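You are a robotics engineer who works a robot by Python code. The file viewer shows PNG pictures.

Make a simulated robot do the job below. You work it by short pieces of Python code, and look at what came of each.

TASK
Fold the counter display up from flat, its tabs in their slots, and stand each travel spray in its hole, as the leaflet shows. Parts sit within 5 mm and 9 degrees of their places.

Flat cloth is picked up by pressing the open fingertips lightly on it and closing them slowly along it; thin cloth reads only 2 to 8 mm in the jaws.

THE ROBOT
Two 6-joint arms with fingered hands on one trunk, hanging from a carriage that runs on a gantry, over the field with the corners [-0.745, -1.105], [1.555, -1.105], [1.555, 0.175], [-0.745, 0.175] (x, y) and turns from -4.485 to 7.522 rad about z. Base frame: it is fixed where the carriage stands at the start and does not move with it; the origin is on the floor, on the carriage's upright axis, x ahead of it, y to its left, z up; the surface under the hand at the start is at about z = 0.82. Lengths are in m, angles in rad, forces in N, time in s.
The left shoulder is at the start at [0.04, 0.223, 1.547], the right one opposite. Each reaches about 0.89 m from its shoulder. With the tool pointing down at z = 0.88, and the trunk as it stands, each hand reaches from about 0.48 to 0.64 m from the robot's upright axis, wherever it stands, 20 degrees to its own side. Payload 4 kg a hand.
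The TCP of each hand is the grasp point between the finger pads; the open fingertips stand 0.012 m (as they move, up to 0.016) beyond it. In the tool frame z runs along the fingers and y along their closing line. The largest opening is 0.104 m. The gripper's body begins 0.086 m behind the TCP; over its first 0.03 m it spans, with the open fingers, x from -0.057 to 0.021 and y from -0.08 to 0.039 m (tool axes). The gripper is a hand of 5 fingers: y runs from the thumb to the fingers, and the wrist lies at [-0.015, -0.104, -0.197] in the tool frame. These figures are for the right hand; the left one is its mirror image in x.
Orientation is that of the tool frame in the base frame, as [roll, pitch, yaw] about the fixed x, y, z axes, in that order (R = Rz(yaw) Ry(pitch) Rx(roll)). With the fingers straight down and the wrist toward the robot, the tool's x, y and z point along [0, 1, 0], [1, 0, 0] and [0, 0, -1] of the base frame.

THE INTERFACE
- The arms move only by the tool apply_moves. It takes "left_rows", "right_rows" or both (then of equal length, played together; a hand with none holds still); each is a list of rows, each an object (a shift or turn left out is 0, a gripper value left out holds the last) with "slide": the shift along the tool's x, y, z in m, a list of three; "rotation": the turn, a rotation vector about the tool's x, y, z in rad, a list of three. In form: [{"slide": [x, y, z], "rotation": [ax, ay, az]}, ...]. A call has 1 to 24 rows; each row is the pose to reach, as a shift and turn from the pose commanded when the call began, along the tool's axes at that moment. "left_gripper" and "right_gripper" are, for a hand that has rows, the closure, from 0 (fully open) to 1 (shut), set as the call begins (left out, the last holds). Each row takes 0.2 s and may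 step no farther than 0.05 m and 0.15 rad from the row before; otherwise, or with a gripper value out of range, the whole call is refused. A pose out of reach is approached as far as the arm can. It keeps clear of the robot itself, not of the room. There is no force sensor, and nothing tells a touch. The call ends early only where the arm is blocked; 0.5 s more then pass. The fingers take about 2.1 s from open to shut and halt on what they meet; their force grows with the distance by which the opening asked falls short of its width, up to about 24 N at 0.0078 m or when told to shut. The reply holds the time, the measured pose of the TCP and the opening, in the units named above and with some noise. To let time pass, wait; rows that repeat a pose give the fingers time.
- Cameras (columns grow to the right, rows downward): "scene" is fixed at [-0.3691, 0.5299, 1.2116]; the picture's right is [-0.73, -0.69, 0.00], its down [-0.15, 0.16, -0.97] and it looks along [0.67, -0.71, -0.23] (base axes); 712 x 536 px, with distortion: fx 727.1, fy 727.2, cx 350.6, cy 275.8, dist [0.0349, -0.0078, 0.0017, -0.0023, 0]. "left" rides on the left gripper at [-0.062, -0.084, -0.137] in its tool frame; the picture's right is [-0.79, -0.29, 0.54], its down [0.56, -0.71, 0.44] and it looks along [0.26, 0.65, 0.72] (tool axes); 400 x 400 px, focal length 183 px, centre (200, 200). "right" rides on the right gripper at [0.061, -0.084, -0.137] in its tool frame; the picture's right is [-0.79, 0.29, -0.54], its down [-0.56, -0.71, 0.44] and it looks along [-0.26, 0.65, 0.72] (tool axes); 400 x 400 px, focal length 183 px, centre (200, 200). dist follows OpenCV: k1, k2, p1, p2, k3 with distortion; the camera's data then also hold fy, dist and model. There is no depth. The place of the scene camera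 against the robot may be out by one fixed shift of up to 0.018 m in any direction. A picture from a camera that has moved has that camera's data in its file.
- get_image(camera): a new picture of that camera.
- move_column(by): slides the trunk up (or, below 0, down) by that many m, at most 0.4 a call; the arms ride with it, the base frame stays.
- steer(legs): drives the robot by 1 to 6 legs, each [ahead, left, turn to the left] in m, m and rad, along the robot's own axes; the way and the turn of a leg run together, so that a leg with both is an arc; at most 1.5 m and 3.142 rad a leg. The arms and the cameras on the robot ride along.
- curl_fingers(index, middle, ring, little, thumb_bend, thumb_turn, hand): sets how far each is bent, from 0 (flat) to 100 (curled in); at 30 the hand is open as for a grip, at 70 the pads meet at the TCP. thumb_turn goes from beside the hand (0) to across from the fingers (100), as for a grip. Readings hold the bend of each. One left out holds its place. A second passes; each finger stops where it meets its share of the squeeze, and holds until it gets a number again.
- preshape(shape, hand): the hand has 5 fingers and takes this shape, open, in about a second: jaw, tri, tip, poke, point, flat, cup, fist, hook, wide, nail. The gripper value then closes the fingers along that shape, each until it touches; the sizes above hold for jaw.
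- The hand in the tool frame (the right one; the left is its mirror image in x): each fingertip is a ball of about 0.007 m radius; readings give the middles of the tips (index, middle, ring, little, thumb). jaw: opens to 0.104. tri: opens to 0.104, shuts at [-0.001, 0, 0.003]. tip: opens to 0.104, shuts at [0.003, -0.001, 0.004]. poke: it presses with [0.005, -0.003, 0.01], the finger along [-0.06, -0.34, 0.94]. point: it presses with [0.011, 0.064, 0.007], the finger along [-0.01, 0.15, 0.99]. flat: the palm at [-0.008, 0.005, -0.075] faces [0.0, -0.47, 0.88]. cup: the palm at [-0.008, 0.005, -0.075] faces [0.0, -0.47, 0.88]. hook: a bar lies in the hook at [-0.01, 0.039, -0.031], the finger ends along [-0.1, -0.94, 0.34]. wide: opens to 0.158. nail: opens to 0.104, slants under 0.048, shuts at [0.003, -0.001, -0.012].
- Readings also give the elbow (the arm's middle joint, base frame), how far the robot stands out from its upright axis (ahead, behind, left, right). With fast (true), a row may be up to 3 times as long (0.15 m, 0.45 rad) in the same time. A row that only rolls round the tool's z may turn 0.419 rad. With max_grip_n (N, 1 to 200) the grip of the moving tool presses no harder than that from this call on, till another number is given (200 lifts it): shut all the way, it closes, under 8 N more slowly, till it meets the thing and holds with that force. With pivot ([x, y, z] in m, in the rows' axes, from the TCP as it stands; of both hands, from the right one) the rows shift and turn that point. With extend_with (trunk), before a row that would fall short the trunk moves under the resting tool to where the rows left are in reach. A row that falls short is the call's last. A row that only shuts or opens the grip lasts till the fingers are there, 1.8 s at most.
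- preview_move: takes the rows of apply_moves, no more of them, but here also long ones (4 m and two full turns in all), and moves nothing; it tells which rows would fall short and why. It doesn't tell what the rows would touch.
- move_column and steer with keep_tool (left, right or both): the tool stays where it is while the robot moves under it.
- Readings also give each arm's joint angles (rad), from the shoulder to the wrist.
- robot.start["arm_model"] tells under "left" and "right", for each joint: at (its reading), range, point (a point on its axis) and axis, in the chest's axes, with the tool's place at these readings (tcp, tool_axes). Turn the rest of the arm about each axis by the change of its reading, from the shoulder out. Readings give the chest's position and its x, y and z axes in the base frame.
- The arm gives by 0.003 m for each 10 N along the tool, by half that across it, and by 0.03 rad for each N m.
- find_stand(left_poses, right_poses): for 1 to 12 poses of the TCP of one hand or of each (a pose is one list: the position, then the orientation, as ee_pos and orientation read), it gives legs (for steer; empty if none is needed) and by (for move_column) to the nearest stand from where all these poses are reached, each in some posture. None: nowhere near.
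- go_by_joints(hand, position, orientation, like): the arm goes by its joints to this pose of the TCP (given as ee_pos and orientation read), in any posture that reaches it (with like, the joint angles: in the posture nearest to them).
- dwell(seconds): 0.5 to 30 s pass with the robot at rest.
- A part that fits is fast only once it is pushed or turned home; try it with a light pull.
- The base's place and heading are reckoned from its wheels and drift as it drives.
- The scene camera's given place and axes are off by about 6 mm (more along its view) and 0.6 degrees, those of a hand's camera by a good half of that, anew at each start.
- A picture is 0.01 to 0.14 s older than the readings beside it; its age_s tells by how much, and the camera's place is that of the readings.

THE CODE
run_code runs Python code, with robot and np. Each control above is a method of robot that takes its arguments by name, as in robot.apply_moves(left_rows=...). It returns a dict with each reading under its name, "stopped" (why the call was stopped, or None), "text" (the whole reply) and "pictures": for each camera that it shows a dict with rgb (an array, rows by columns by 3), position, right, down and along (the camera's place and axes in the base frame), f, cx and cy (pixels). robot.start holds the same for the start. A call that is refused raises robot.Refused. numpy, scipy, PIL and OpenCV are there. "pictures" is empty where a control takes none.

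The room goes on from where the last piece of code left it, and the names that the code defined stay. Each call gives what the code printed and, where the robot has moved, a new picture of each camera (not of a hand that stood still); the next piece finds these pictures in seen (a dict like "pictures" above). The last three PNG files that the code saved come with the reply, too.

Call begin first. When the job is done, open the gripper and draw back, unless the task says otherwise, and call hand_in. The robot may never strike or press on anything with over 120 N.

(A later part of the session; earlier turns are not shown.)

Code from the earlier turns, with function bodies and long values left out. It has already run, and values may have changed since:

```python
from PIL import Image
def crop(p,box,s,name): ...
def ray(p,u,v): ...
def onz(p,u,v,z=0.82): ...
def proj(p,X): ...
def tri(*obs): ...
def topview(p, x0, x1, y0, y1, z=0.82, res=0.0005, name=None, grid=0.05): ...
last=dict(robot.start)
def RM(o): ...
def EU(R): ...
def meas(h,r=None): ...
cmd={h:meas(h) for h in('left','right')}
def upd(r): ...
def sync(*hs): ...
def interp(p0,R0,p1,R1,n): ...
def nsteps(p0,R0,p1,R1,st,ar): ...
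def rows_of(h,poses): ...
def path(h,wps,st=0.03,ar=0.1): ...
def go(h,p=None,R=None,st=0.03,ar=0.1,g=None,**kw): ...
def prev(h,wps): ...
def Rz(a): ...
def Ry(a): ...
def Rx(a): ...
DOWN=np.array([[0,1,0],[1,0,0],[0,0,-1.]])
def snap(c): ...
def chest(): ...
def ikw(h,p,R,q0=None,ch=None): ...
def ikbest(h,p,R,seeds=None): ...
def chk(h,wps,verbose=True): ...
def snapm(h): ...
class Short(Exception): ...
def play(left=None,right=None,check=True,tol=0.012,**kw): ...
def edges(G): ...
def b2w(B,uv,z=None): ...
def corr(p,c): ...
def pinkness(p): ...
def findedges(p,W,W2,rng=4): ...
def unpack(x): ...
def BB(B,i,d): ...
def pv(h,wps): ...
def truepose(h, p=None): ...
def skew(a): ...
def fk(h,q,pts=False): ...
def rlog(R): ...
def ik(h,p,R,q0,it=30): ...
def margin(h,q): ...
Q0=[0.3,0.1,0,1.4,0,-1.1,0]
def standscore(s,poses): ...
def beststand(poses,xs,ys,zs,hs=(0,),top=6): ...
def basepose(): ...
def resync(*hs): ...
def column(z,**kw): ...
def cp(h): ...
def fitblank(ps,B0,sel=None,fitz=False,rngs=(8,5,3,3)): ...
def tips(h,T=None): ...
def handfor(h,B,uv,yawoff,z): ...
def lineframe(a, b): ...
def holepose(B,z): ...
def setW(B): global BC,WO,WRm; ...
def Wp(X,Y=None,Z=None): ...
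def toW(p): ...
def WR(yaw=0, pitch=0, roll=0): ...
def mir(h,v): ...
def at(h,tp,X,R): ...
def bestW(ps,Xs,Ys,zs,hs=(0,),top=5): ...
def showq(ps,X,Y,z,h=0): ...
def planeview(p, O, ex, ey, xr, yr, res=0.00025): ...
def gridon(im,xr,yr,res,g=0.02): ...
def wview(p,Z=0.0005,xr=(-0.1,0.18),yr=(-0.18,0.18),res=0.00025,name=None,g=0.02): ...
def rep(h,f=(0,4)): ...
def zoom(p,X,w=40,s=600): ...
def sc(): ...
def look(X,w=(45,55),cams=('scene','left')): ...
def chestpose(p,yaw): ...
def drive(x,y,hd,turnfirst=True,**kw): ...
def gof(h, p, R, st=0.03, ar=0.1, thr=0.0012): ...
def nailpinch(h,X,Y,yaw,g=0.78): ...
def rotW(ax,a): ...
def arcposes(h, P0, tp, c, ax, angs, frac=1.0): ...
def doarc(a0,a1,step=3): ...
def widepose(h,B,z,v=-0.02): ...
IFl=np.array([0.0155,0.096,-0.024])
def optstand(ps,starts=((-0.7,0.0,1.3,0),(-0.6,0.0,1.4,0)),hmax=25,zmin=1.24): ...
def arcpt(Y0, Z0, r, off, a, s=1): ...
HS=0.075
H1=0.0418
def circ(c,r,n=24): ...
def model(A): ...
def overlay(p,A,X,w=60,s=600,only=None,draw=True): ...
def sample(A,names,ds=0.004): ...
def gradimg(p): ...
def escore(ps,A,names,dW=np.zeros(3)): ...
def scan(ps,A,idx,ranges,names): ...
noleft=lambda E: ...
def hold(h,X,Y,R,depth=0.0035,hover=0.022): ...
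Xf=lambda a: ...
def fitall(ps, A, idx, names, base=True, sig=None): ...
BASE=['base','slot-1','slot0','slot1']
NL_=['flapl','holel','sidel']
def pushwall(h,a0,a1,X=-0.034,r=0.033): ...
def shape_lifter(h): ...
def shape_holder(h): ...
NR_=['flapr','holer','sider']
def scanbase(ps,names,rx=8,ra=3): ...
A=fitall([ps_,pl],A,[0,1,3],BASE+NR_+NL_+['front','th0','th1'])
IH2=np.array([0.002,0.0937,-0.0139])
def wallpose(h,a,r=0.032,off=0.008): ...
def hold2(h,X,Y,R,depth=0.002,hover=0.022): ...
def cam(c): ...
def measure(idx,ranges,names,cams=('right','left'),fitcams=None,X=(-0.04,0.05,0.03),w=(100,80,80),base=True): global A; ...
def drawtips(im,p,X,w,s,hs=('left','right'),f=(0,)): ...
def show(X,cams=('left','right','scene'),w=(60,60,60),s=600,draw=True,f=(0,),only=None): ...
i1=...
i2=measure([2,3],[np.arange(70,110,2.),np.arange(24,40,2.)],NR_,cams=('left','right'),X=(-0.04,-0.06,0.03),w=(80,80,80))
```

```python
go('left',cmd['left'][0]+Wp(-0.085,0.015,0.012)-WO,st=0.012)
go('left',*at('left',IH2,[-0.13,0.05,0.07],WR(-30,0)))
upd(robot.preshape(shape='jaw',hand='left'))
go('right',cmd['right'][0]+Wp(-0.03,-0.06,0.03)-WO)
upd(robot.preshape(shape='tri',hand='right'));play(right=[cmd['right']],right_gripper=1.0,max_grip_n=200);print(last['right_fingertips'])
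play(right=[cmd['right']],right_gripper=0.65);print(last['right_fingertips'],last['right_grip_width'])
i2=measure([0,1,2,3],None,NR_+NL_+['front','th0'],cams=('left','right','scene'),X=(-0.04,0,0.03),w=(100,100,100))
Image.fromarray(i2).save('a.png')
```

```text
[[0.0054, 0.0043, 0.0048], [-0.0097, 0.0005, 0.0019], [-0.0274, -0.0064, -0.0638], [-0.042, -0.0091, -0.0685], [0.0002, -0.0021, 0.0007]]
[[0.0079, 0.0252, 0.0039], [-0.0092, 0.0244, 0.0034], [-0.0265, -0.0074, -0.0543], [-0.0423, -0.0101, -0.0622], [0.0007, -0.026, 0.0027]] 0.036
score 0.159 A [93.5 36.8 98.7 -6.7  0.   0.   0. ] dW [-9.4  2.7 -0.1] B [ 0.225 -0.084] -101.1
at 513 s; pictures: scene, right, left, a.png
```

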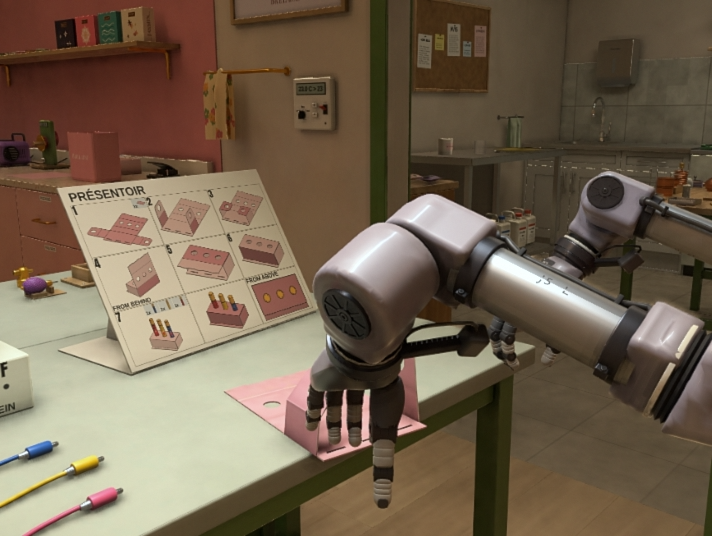

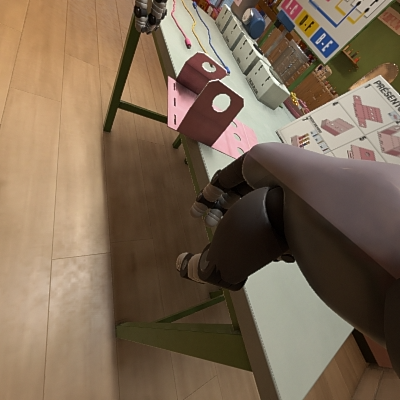

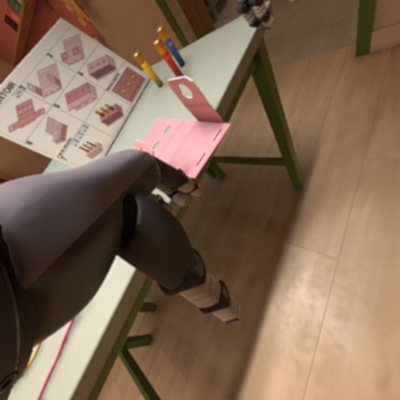

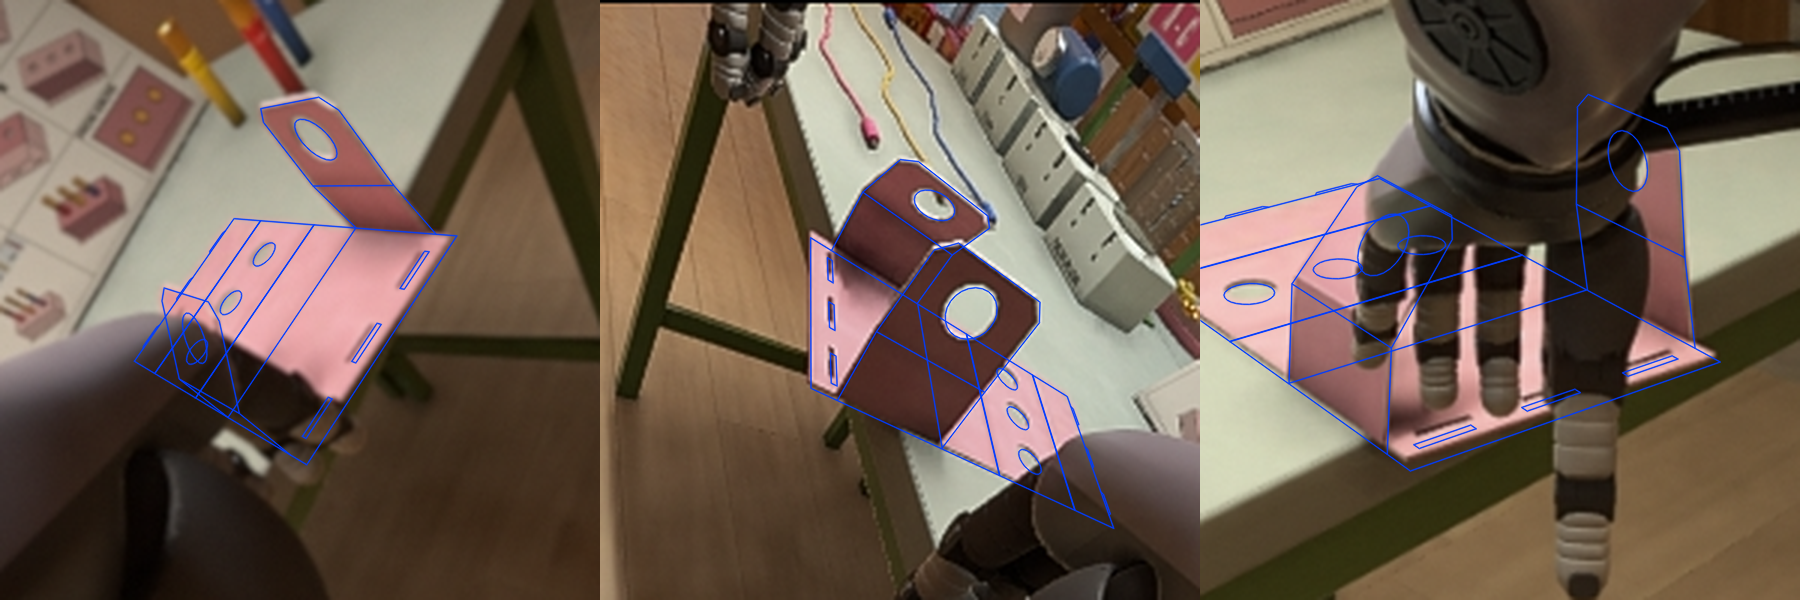

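```python
TG=np.array([-0.001,0.0,0.003])
def flapgrip(h,wall,dl,X=-0.054,r=0.035,tilt=15,dz=0.0,back=0.0):
    # grip the flap from the front; thumb outside, fingers inside
    s=1 if h=='left' else -1
    a=np.radians(wall);b=np.radians(wall+dl)
    c=np.array([X,s*(HS+H1*np.cos(a)+r*np.cos(b)),H1*np.sin(a)+r*np.sin(b)+dz])
    d2=np.array([0,s*np.cos(b),np.sin(b)]);nin=np.array([0,-s*np.sin(b),np.cos(b)])
    z=np.cos(np.radians(tilt))*np.array([1.,0,0])-np.sin(np.radians(tilt))*d2
    R=WRm@np.array([np.cross(nin,z),nin,z]).T
    return Wp(c-back*z)-R@mir(h,TG),R
Bnow=BC.copy();Bt=np.array([0.283,-0.075,-np.pi/2,0.8205])
l=[flapgrip('right',96,-3,back=0.05),flapgrip('right',96,-3)]
setW(Bt);l+=[flapgrip('right',96,-3),flapgrip('right',92,35),flapgrip('right',90,70),flapgrip('right',90,45,back=0.05)]
ps={'right':l};st=optstand(ps,((-0.7,0.15,1.3,0),(-0.7,0.1,1.3,-10)),zmin=1.2)
c=np.array(st[:3]);C_=Rz(st[3]);q=Q0
for p,R in l:
    q,e=ik('right',C_.T@(p-c),C_.T@R,q);print(q.round(2),round(e,4))
setW(Bnow)
```

```text
margin 0.39 W [-0.859  0.239  1.204  0.076] stand [-0.576  0.164  1.204  7.61 ]
[ 0.16  0.48  0.    1.82  0.84 -0.65 -1.77] 0.0002
[ 0.31  0.45  0.    1.6   0.96 -0.66 -1.94] 0.0001
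[ 0.66  0.46  0.    1.09  1.4  -0.86 -2.49] 0.0001
[ 0.65  0.29  0.    1.24  0.65 -0.96 -2.47] 0.0
[ 0.65  0.1   0.    1.14  0.01 -0.92 -2.61] 0.0
[ 0.49  0.25  0.    1.51  0.46 -1.07 -2.4 ] 0.0
at 513 s; pictures: none, as the robot has not moved
```

```python
for s_ in((-0.55,0.02,1.28,0),(-0.55,0.06,1.28,0),(-0.52,0.04,1.3,-5),(-0.55,0.04,1.28,5),(-0.55,0.1,1.28,-5)):
    print(s_,round(standscore(s_,{'right':l}),2),[round(standscore(s_,{'left':[(np.array(p),Rz(y)@DOWN)]}),2) for p,y in(([0.17,0.12,0.9],-60),([0.15,0.15,0.9],-45),([0.2,0.12,0.92],-70))])
```

```text
(-0.55, 0.02, 1.28, 0) -0.01 [np.float64(-1.0), np.float64(0.18), np.float64(-1.05)]
(-0.55, 0.06, 1.28, 0) 0.07 [np.float64(-1.01), np.float64(0.11), np.float64(-1.05)]
(-0.52, 0.04, 1.3, -5) -0.09 [np.float64(0.22), np.float64(0.22), np.float64(-1.0)]
(-0.55, 0.04, 1.28, 5) 0.09 [np.float64(-1.03), np.float64(0.06), np.float64(-1.07)]
(-0.55, 0.1, 1.28, -5) 0.06 [np.float64(0.06), np.float64(0.13), np.float64(-1.04)]
at 513 s; pictures: none, as the robot has not moved
```

```python
play(left=path('left',[chestpose([0.60,0.27,-0.33],-40)]),right=path('right',[chestpose([0.58,-0.25,-0.33],50)]))
drive(-0.55,0.09,0,turnfirst=False);column(1.28)
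p,R=flapgrip('right',96,-3,back=0.09)
chk('right',[(p+[0,0,0.03],R)])
go('right',p+[0,0,0.03],R);gof('right',*flapgrip('right',96,-3,back=0.06))
go('left',[0.14,0.16,0.90],Rz(-48)@DOWN)
i2=measure([0,1,2,3],None,NR_+NL_+['front','th0'],cams=('left','right'),X=(-0.04,0,0.03),w=(100,150,100))
Image.fromarray(show((-0.06,-0.06,0.05),w=(70,110,70),f=(0,1,4))).save('a.png')
```

```text
base [-0.5527  0.0869  0.0049] [-0.5527, 0.0869, 1.2916]
right ok min margin 0.16 [ 0.12  0.    0.    1.91  0.62 -0.83 -2.01]
score 0.134 A [95.7 41.3 95.6 -1.3  0.   0.   0. ] dW [ 0.8 -0.9 -0.5] B [ 0.2257 -0.085 ] -101.6
at 526 s; pictures: scene, right, left, a.png
```

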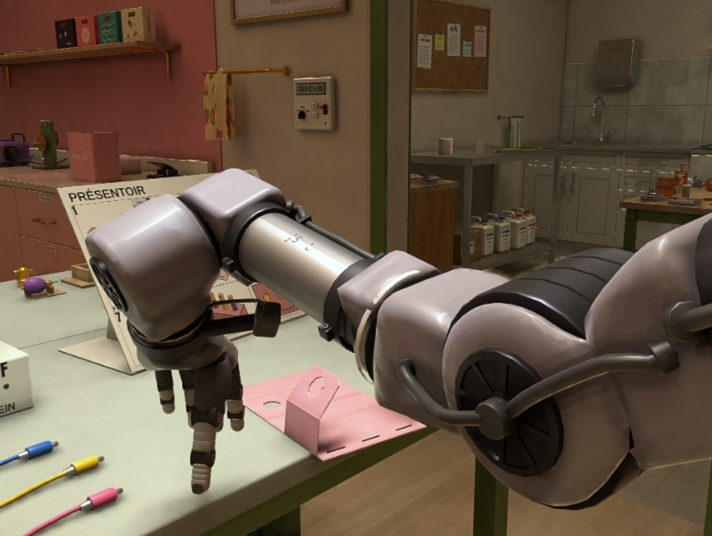

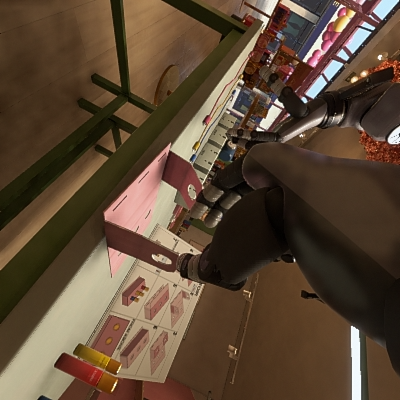

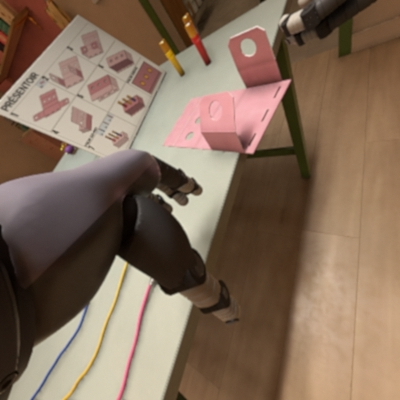

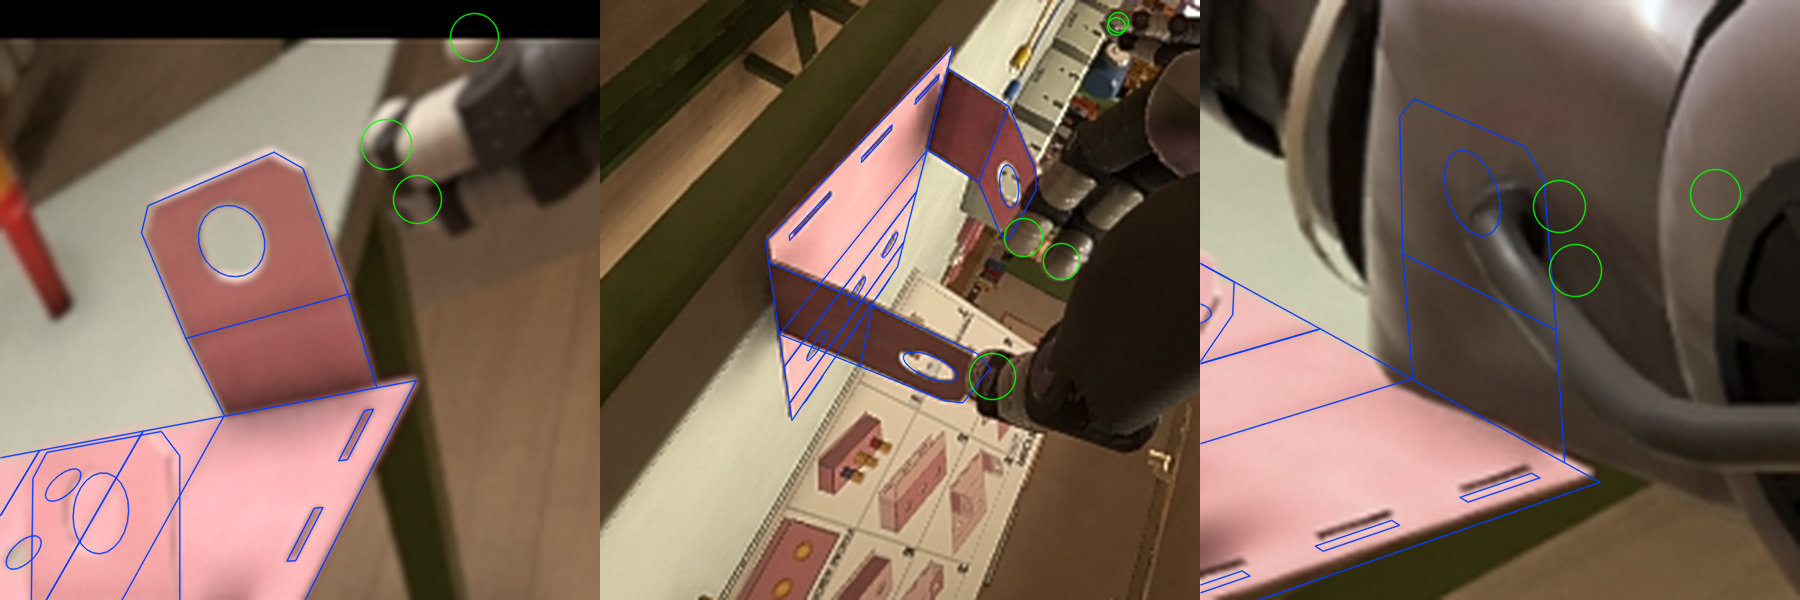

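```python
FG=dict(X=-0.056,r=0.033)
gof('right',*flapgrip('right',A[2],A[3],back=0.03,**FG))
go('right',*flapgrip('right',A[2],A[3],**FG),st=0.008)
play(right=[cmd['right']]*4,right_gripper=1.0,max_grip_n=18);rep('right',(0,1,4))
i1=show((-0.05,-0.06,0.05),cams=('left','right'),w=(70,110),f=(0,1,4))
setW(Bt)
play(right=path('right',[flapgrip('right',A[2],A[3],dz=0.0005,**FG)],0.006,0.02));rep('right',(0,1,4))
go('left',[0.17,0.13,0.91],Rz(-48)@DOWN)
ps=[cam('left'),cam('right')];scanbase(ps,BASE+NL_+NR_,8,5)
i2=measure([0,1,2,3],None,NR_+NL_+['front','th0'],cams=('left','right'),X=(-0.04,0,0.03),w=(100,150,100))
Image.fromarray(np.vstack([i1,i2])).save('a.png')
```

```text
right err [-2.   0.6 -1. ] rot [ 0. -2. -1.] tipsW [[-58.6, -66.4, 66.0], [-55.5, -65.3, 82.3], [-58.6, -76.4, 73.9]] [70.0, 71.0, 99.0, 99.0, 69.0, 100.0] 0.0
right err [-2.   2.5  1.1] rot [ 4. -5.  2.] tipsW [[-58.6, -64.5, 68.6], [-55.6, -63.5, 84.9], [-58.7, -74.5, 76.5]] [70.0, 71.0, 100.0, 100.0, 70.0, 100.0] 0.0
[ 0.127  4.     2.    -3.   ]
score 0.117 A [93.  43.9 90.6  0.   0.   0.   0. ] dW [1.2 0.2 0.5] B [ 0.2883 -0.0728] -92.5
at 535 s; pictures: scene, right, left, a.png
```

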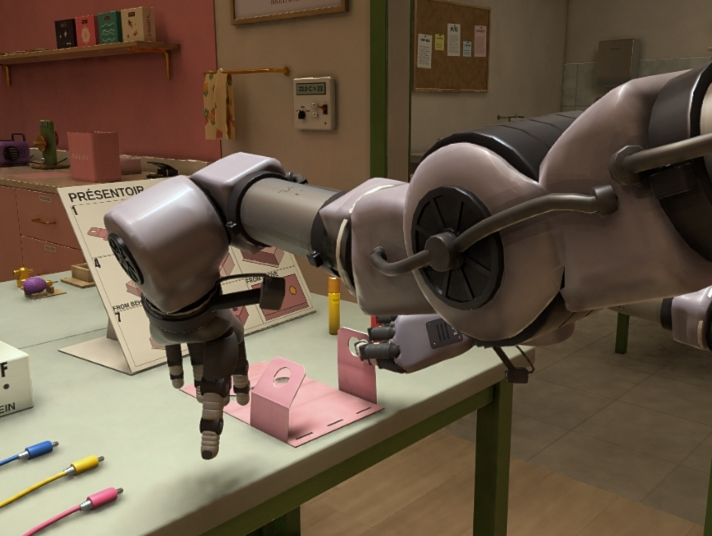

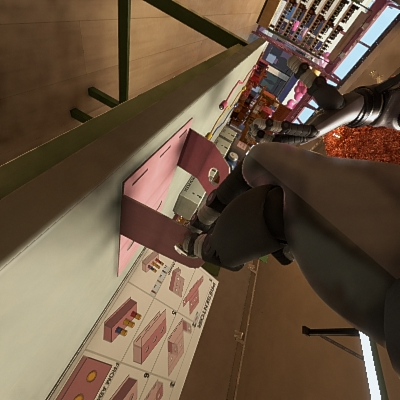

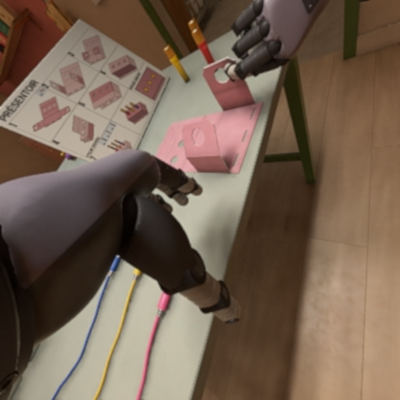

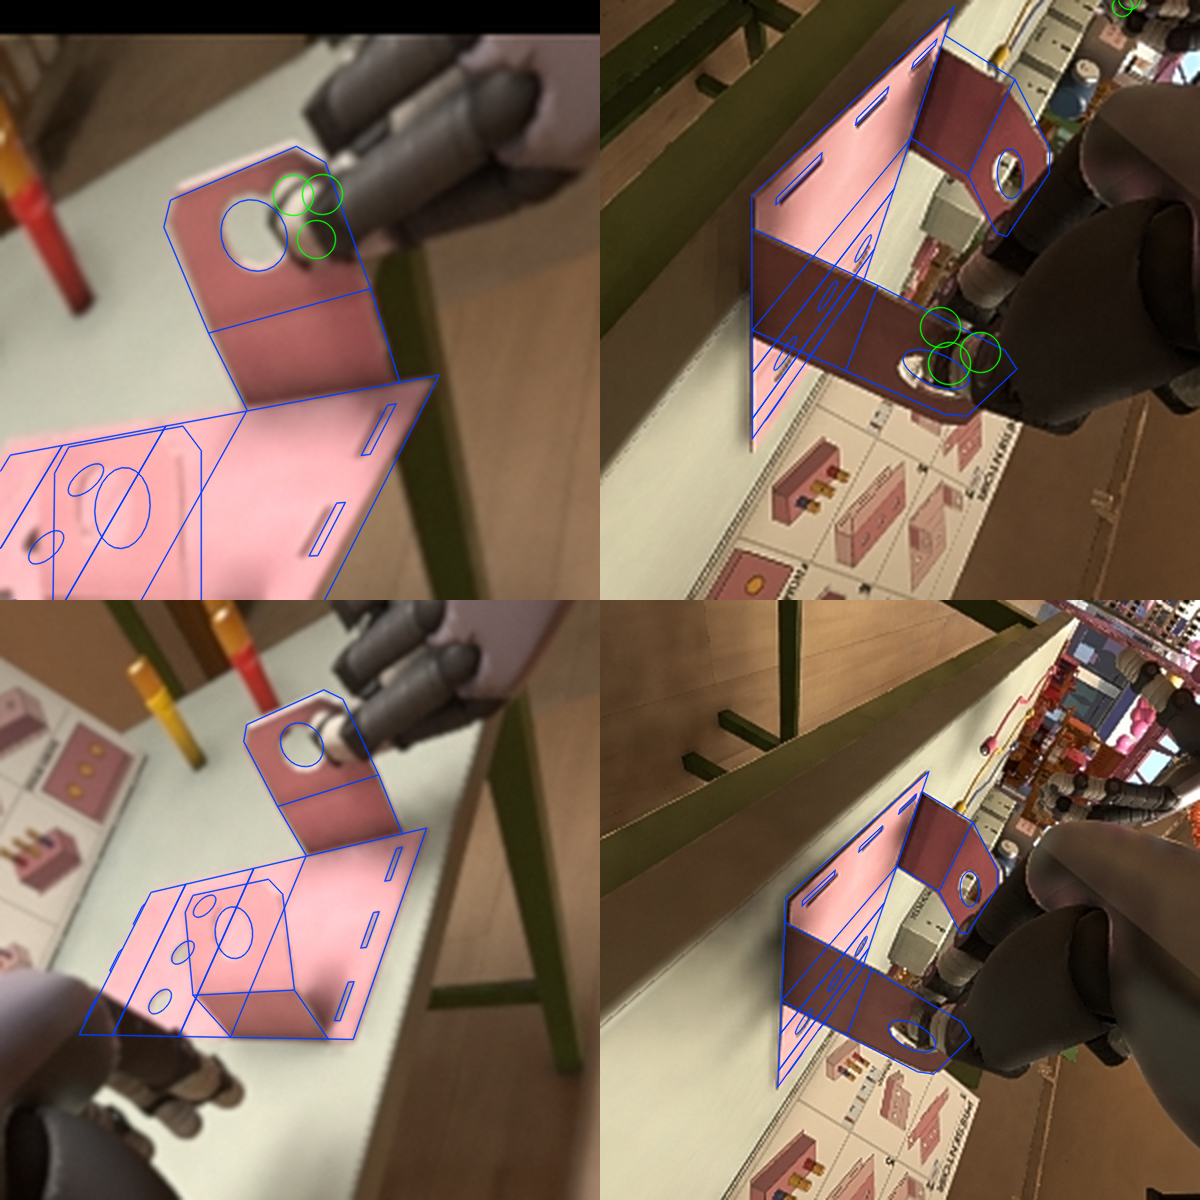

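```python
go('right',cmd['right'][0]+[0,0,-0.0035],st=0.002);rep('right',(0,1,4))
P0=cmd['right']
c0=toW(P0[0]+P0[1]@TG)-0.033*np.array([0,-np.cos(np.radians(94.3)),np.sin(np.radians(94.3))]);print(c0)
play(right=arcposes('right',P0,TG,c0,[-1,0,0],doarc(0,35,3)));rep('right',(0,1,4))
i2=measure([2,3],[np.arange(80,120,2.),np.arange(0,46,2.)],NR_,cams=('left','right','scene'),fitcams=('left','right'),X=(-0.04,-0.05,0.03),w=(70,110,80))
Image.fromarray(i2).save('a.png')
```

```text
right err [-1.6  3.1  0.7] rot [ 5. -7.  2.] tipsW [[-60.3, -68.7, 64.7], [-56.9, -67.8, 79.8], [-60.0, -78.7, 72.7]] [70.0, 71.0, 100.0, 100.0, 70.0, 100.0] 0.0
[-0.0581 -0.0758  0.0386]
right err [-0.8  2.3  1.9] rot [5. 1. 1.] tipsW [[-59.6, -55.7, 59.0], [-56.1, -46.3, 70.9], [-59.2, -59.4, 71.3]] [70.0, 71.0, 100.0, 100.0, 70.0, 100.0] 0.0
[[0.142, 92.0, 36.0], [0.141, 92.0, 38.0], [0.141, 90.0, 40.0]] median 0.084
score 0.123 A [ 93.   43.9 110.7  18.4   0.    0.    0. ] dW [  1.7 -15.3  -0. ] B [ 0.2893 -0.0882] -92.5
at 538 s; pictures: scene, right, a.png
```

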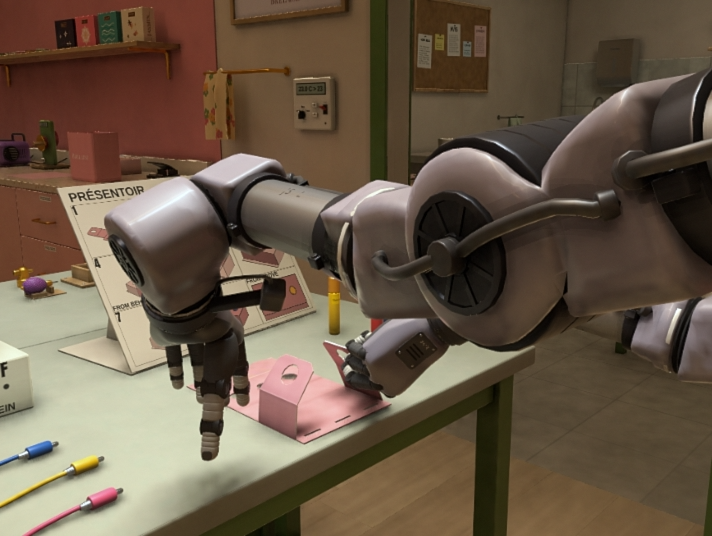

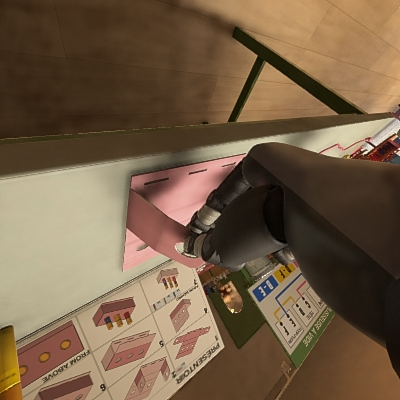

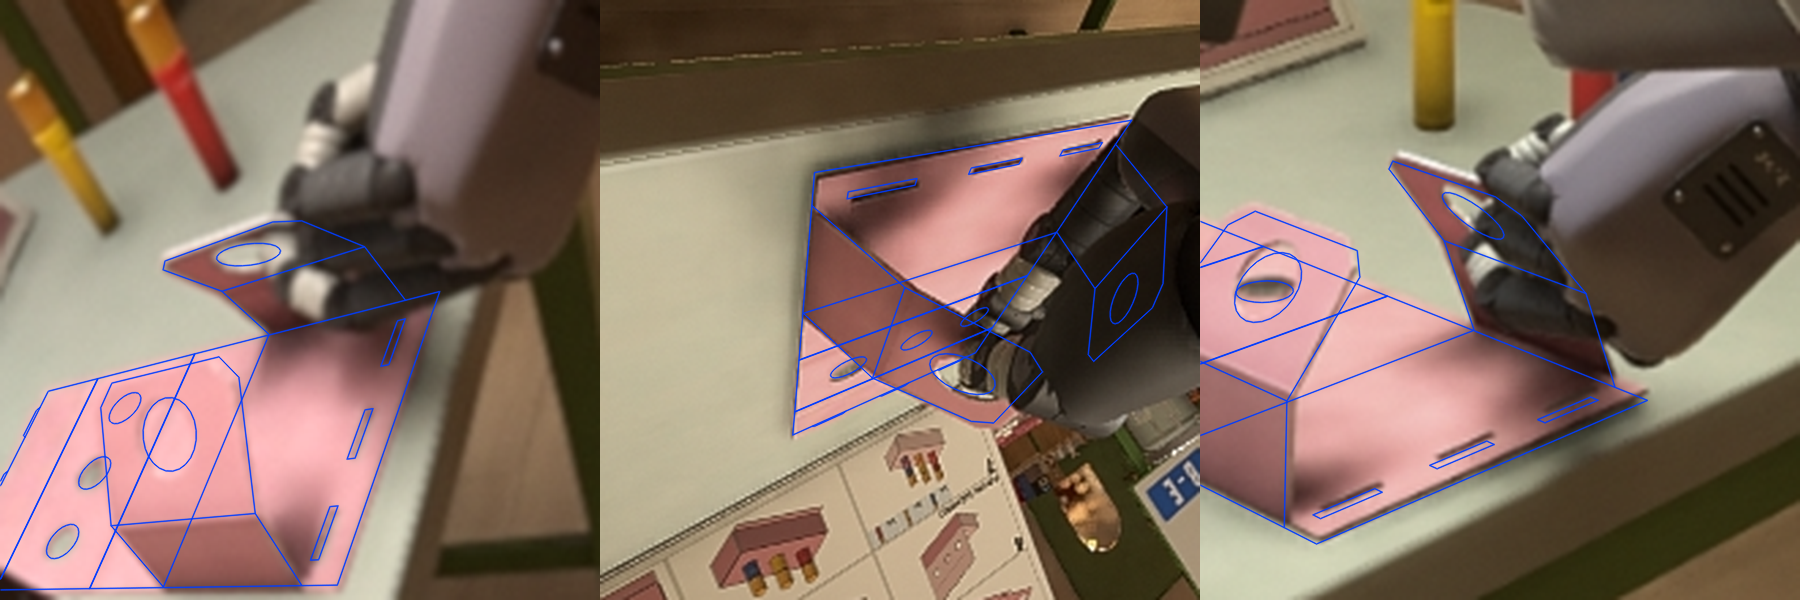

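```python
for i in range(2):
    go('right',cmd['right'][0]+[0,0,-0.0025],st=0.002);rep('right',(0,1,4))
i1=measure([2,3],None,NR_,cams=('left','right','scene'),fitcams=('left','right'),X=(-0.04,-0.05,0.03),w=(70,110,80))
P0=cmd['right'];a0=np.radians(A[2])
play(right=[(P0[0]+WRm@np.array([0,-H1*(np.cos(a)-np.cos(a0)),H1*(np.sin(a)-np.sin(a0))]),P0[1]) for a in np.radians(doarc(A[2],90,2))]);rep('right',(0,1,4))
A[3]+=A[2]-90;A[2]=90
i2=measure([2,3],None,NR_,cams=('left','right','scene'),fitcams=('left','right'),X=(-0.04,-0.05,0.03),w=(70,110,80))
Image.fromarray(np.vstack([i1,i2])).save('a.png')
```

```text
right err [1.  1.7 0.6] rot [4. 0. 2.] tipsW [[-59.5, -41.0, 55.2], [-56.0, -31.6, 67.1], [-59.2, -44.7, 67.5]] [70.0, 71.0, 100.0, 100.0, 70.0, 100.0] 0.0
right err [-0.3  2.4  2.1] rot [ 6. -0.  2.] tipsW [[-60.8, -40.3, 54.2], [-57.3, -30.9, 66.1], [-60.5, -44.0, 66.4]] [70.0, 71.0, 100.0, 100.0, 69.0, 100.0] 0.0
score 0.130 A [ 93.   43.9 117.   10.8   0.    0.    0. ] dW [-0.7 -2.3 -0.5] B [ 0.2885 -0.0905] -93.0
right err [-0.1  2.6  0.1] rot [ 5. -1.  1.] tipsW [[-59.5, -57.1, 56.8], [-56.1, -47.7, 68.7], [-59.1, -60.8, 69.1]] [70.0, 71.0, 100.0, 100.0, 70.0, 100.0] 0.0
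score 0.134 A [ 93.   43.9 114.2  12.    0.    0.    0. ] dW [  1.  -17.6  -0.2] B [ 0.2885 -0.1081] -93.2
at 543 s; pictures: scene, right, a.png
```

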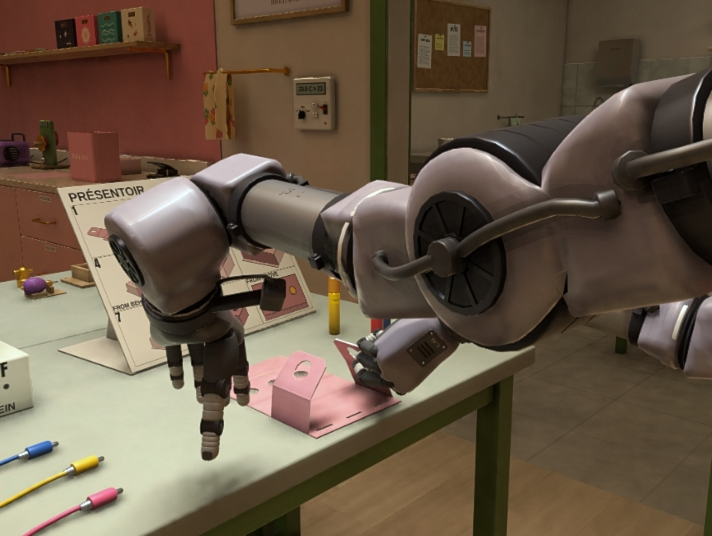

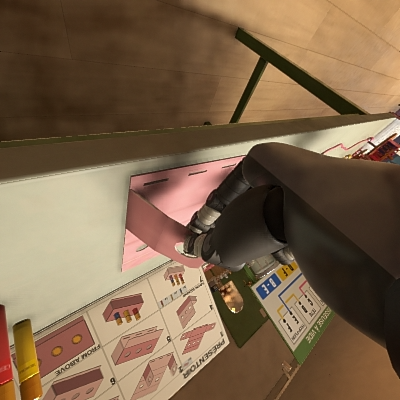

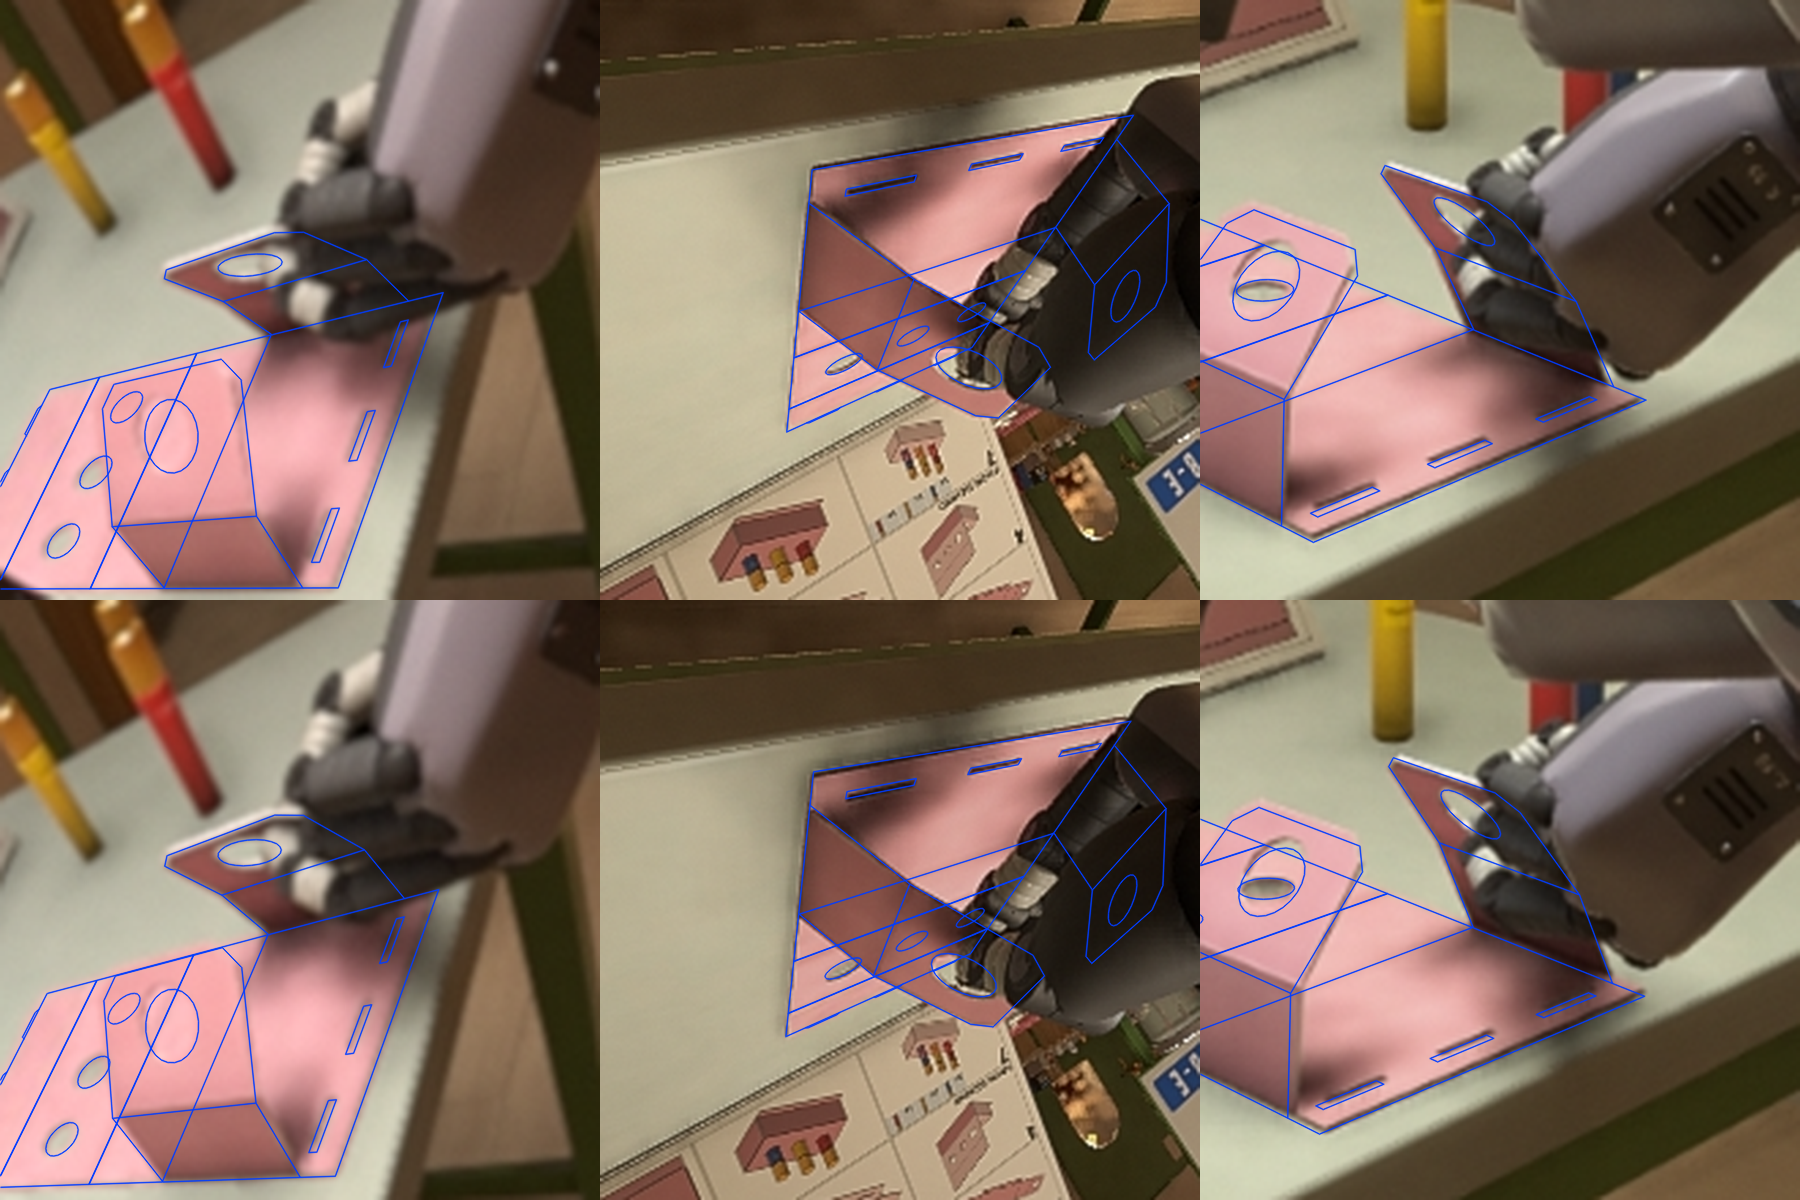

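```python
A[2],A[3]=114,12
tgt=flapgrip('right',94,0,dz=0.0,**FG)
play(right=path('right',[tgt],0.004,0.05));rep('right',(0,1,4))
play(right=[cmd['right']]*4,right_gripper=0.65)
go('right',cmd['right'][0]-0.055*cmd['right'][1][:,2],st=0.012)
ps=[cam('left'),cam('right')];A[2],A[3]=95,2;scanbase(ps,BASE+NL_,8,3)
i2=measure([0,1,2,3],None,NR_+NL_+['front','th0'],cams=('left','right'),X=(-0.04,0,0.03),w=(100,150,100))
Image.fromarray(i2).save('a.png')
IP=np.array([0.0115,0.067,-0.0016])
def edgeball(h,wall,dl,X=-0.055,psi=12,gap=0.0):
    s=1 if h=='left' else -1;a=np.radians(wall);b=np.radians(wall+dl);ps_=np.radians(psi);rr=0.0075+gap
    return [X,s*(HS+H1*np.cos(a)+0.0527*np.cos(b)-rr*np.sin(ps_)),0.0005+H1*np.sin(a)+0.0527*np.sin(b)+rr*np.cos(ps_)]
for yl,pit in((-35,-12),(-45,-15)):
    ps={'right':[flapgrip('right',94,0,tilt=-10,back=0.05,**FG),flapgrip('right',94,0,tilt=-10,**FG)],
    'left':[at('left',IP,edgeball('left',94,38,gap=0.01),WR(yl,0)),at('left',IP,edgeball('left',90,115),WR(yl,pit))]}
    st=optstand(ps,((-0.7,0.1,1.3,-10),),zmin=1.22)
    ps={'right':[flapgrip('right',94,0,tilt=-10,**FG),flapgrip('right',90,70,tilt=-10,**FG)],'left':[at('left',IP,[-0.055,0.073,0.05],WR(yl-15,0))]}
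    st=optstand(ps,((-0.7,0.1,1.3,-10),),zmin=1.22)
```

```text
right off by [-0.0008  0.0039  0.0003] 0.006
right err [-0.1  2.8 -0.5] rot [-1. -4.  1.] tipsW [[-56.7, -65.4, 66.6], [-53.2, -64.8, 81.7], [-56.8, -75.5, 74.5]] [70.0, 71.0, 100.0, 100.0, 70.0, 100.0] 0.0
right off by [-0.0008  0.0039  0.0003] 0.007
[ 0.121  2.    -4.    -2.   ]
score 0.125 A [94.3 42.4 96.9 -1.   0.   0.   0. ] dW [1.2 0.9 1.1] B [ 0.2915 -0.1114] -94.1
margin -0.03 W [-0.753 -0.065  1.219  0.077] stand [-0.464 -0.122  1.219  3.64 ]
margin -0.54 W [-0.624 -0.231  1.334 -0.001] stand [-0.347 -0.297  1.334 -4.181]
margin -0.05 W [-0.716 -0.063  1.224  0.088] stand [-0.427 -0.123  1.224  4.716]
margin -0.54 W [-0.624 -0.231  1.334 -0.001] stand [-0.347 -0.297  1.334 -4.181]
at 550 s; pictures: scene, right, a.png
```

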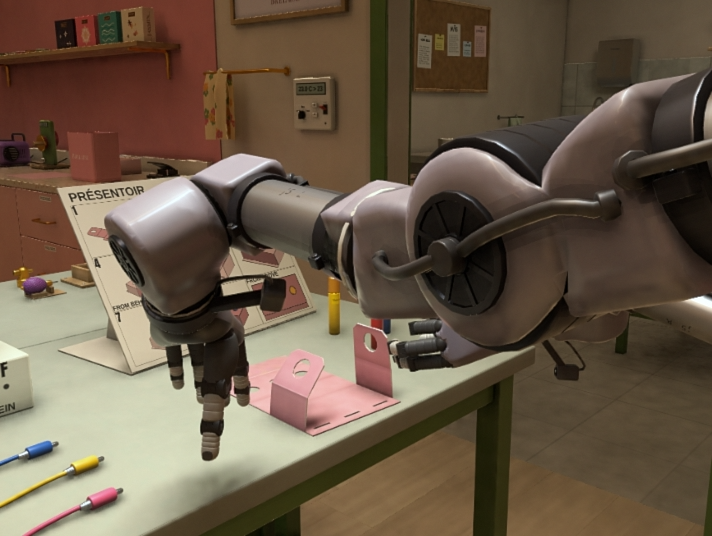

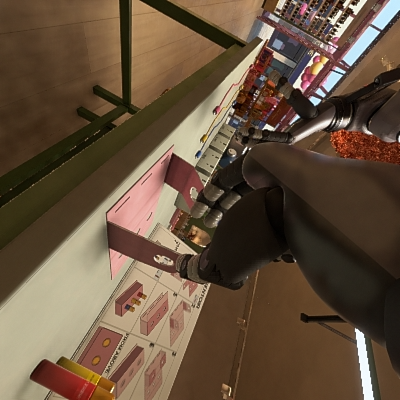

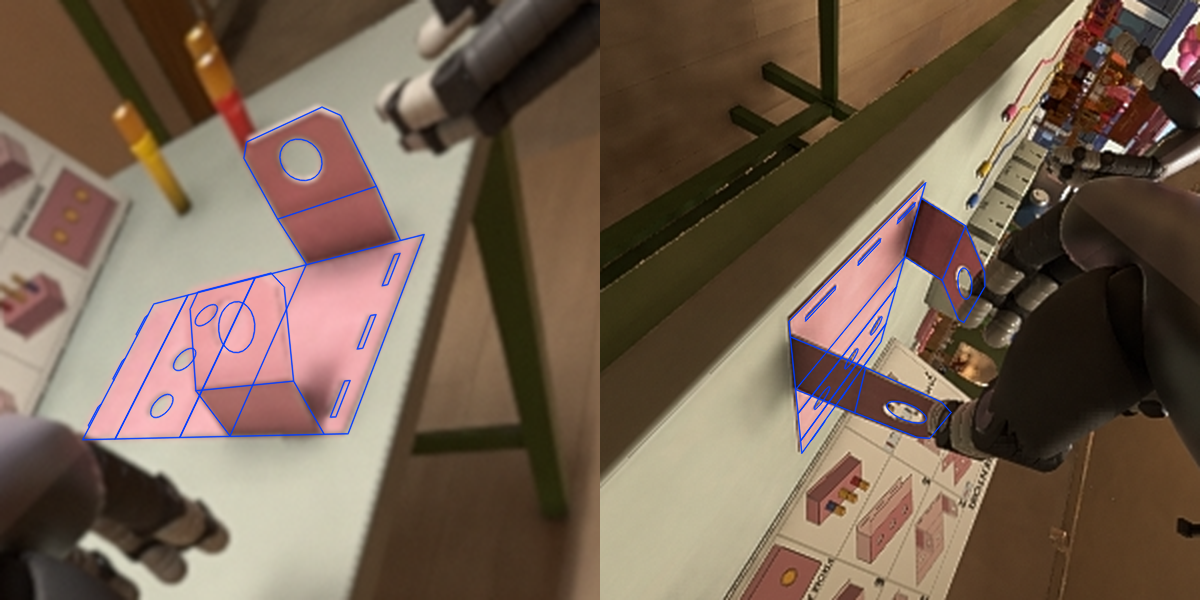

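```python
ps={'right':[flapgrip('right',94,0,tilt=-10,back=0.05,**FG),flapgrip('right',94,0,tilt=-10,**FG),flapgrip('right',92,35,tilt=-10,**FG),flapgrip('right',90,70,tilt=-10,**FG)],
    'left':[at('left',IP,edgeball('left',94,38,gap=0.01),WR(-40,0)),at('left',IP,edgeball('left',90,115),WR(-40,-12)),at('left',IP,[-0.055,0.073,0.05],WR(-55,0))]}
showq(ps,-0.75,-0.03,1.24,5)
for tl in(0,15,30):
  for yl in(-45,-60):
    ps={'right':[flapgrip('right',94,0,tilt=tl,back=0.04,**FG),flapgrip('right',94,0,tilt=tl,**FG)],
    'left':[at('left',IP,edgeball('left',94,38,gap=0.01),WR(yl,0)),at('left',IP,edgeball('left',90,115),WR(yl,-12))]}
    print(tl,yl,end=' ');st=optstand(ps,((-0.7,0.1,1.3,-10),),zmin=1.22)
```

```text
right [ 0.12 -0.13  0.    1.65  1.32 -0.58 -3.  ] 0.030 m 0.00
right [ 0.27 -0.1   0.    1.48  1.37 -0.56 -3.  ] 0.036 m 0.00
right [ 0.29 -0.27  0.    1.53  0.55 -0.72 -3.  ] 0.004 m -0.10
right [ 0.33 -0.41  0.    1.41 -0.09 -0.77 -3.  ] 0.028 m -0.24
left [ 0.77 -0.3   0.    1.25  0.15 -1.51 -0.6 ] 0.000 m 0.00
left [ 0.88 -0.32  0.    0.88  0.03 -1.41 -0.57] 0.000 m -0.02
left [ 0.88 -0.13  0.    0.96  0.43 -1.45 -0.93] 0.000 m 0.17
0 -45 margin 0.03 W [-0.761 -0.012  1.294  0.028] stand [-0.468 -0.069  1.294 -1.332]
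0 -60 margin 0.08 W [-0.774  0.14   1.222 -0.122] stand [ -0.471   0.083   1.222 -16.338]
15 -45 margin 0.12 W [-0.798  0.156  1.27  -0.168] stand [ -0.493   0.102   1.27  -20.941]
15 -60 margin 0.12 W [-0.768  0.221  1.263 -0.21 ] stand [ -0.459   0.164   1.263 -25.101]
30 -45 margin 0.09 W [-0.773  0.151  1.327 -0.159] stand [ -0.469   0.095   1.327 -20.012]
30 -60 margin 0.10 W [-0.708  0.178  1.406 -0.184] stand [ -0.402   0.117   1.406 -22.5  ]
at 550 s; pictures: none, as the robot has not moved
```

```python
go('right',cmd['right'][0]+[-0.02,-0.06,0.07])
go('right',*chestpose([0.58,-0.27,-0.30],60))
go('left',*chestpose([0.60,0.24,-0.30],-60))
for h in('left','right'): upd(robot.preshape(shape='jaw',hand=h))
for i in range(4):
    for h in('left','right'): upd(robot.curl_fingers(hand=h,index=27,middle=100,ring=100,little=100,thumb_bend=28,thumb_turn=98))
for h in('left','right'): print(last[h+'_bend'],last[h+'_fingertips'])
for yw in(70,80):
    ps={h:[at(h,IP,edgeball(h,95,0,X=-0.053,gap=0.015),WR(-s*yw,0)),at(h,IP,edgeball(h,95,40,X=-0.053),WR(-s*yw,0)),at(h,IP,edgeball(h,92,85,X=-0.053),WR(-s*yw,0)),at(h,IP,edgeball(h,90,115,X=-0.053),WR(-s*yw,-6))] for h,s in(('left',1),('right',-1))}
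    st=optstand(ps,((-0.62,0,1.33,0),),zmin=1.22)
```

```text
right off by [-0.0023  0.0015  0.0031] 0.004
[29.0, 100.0, 100.0, 100.0, 29.0, 95.0] [[-0.0111, 0.0588, 0.0022], [0.0099, -0.0072, -0.0571], [0.0266, -0.0095, -0.063], [0.0425, -0.0114, -0.0667], [-0.0028, -0.0611, 0.0017]]
[28.0, 100.0, 100.0, 100.0, 28.0, 96.0] [[0.0108, 0.061, 0.002], [-0.0095, -0.0067, -0.0571], [-0.0255, -0.0093, -0.0629], [-0.041, -0.0104, -0.0674], [0.0029, -0.0625, 0.0012]]
margin 0.13 W [-0.699 -0.001  1.345  0.   ] stand [-0.406 -0.062  1.345 -4.061]
margin 0.13 W [-0.642  0.002  1.4   -0.002] stand [-0.349 -0.064  1.4   -4.251]
at 569 s; pictures: scene, right, left
```

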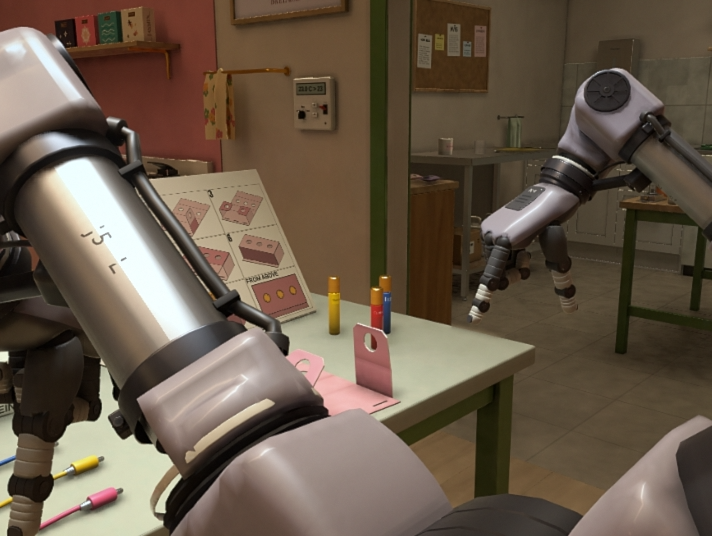

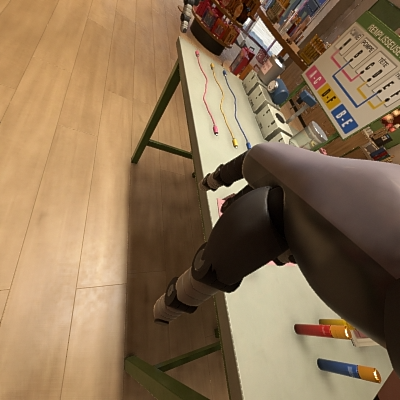

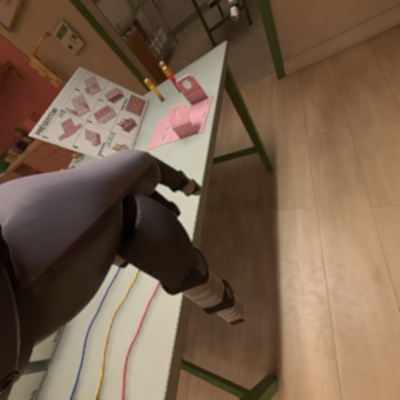

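```python
column(1.36);drive(-0.39,-0.063,-4.1)
IP=np.array([0.011,0.060,0.002]);SG={'left':1,'right':-1}
def fpose(h,X,yaw=74,pit=0): return at(h,IP,X,WR(-SG[h]*yaw,pit))
play(left=path('left',[fpose('left',[-0.053,0.07,0.14])]),right=path('right',[fpose('right',[-0.053,-0.09,0.15])]))
ps=[cam('left'),cam('right')];scanbase(ps,BASE+NL_+NR_,8,2)
i2=measure([0,1,2,3],None,NR_+NL_,cams=('left','right'),X=(-0.04,0,0.04),w=(100,100,100))
Image.fromarray(i2).save('a.png')
```

```text
base [-0.3887 -0.0617 -0.07  ] [-0.3887, -0.0617, 1.3583]
left off by [0.0044 0.0026 0.0006] 0.002
[ 0.143  0.     0.    -1.   ]
score 0.146 A [92.8 46.8 98.  -2.5  0.   0.   0. ] dW [-0.   0.2  0.6] B [ 0.2915 -0.1112] -94.5
at 575 s; pictures: scene, right, left, a.png
```

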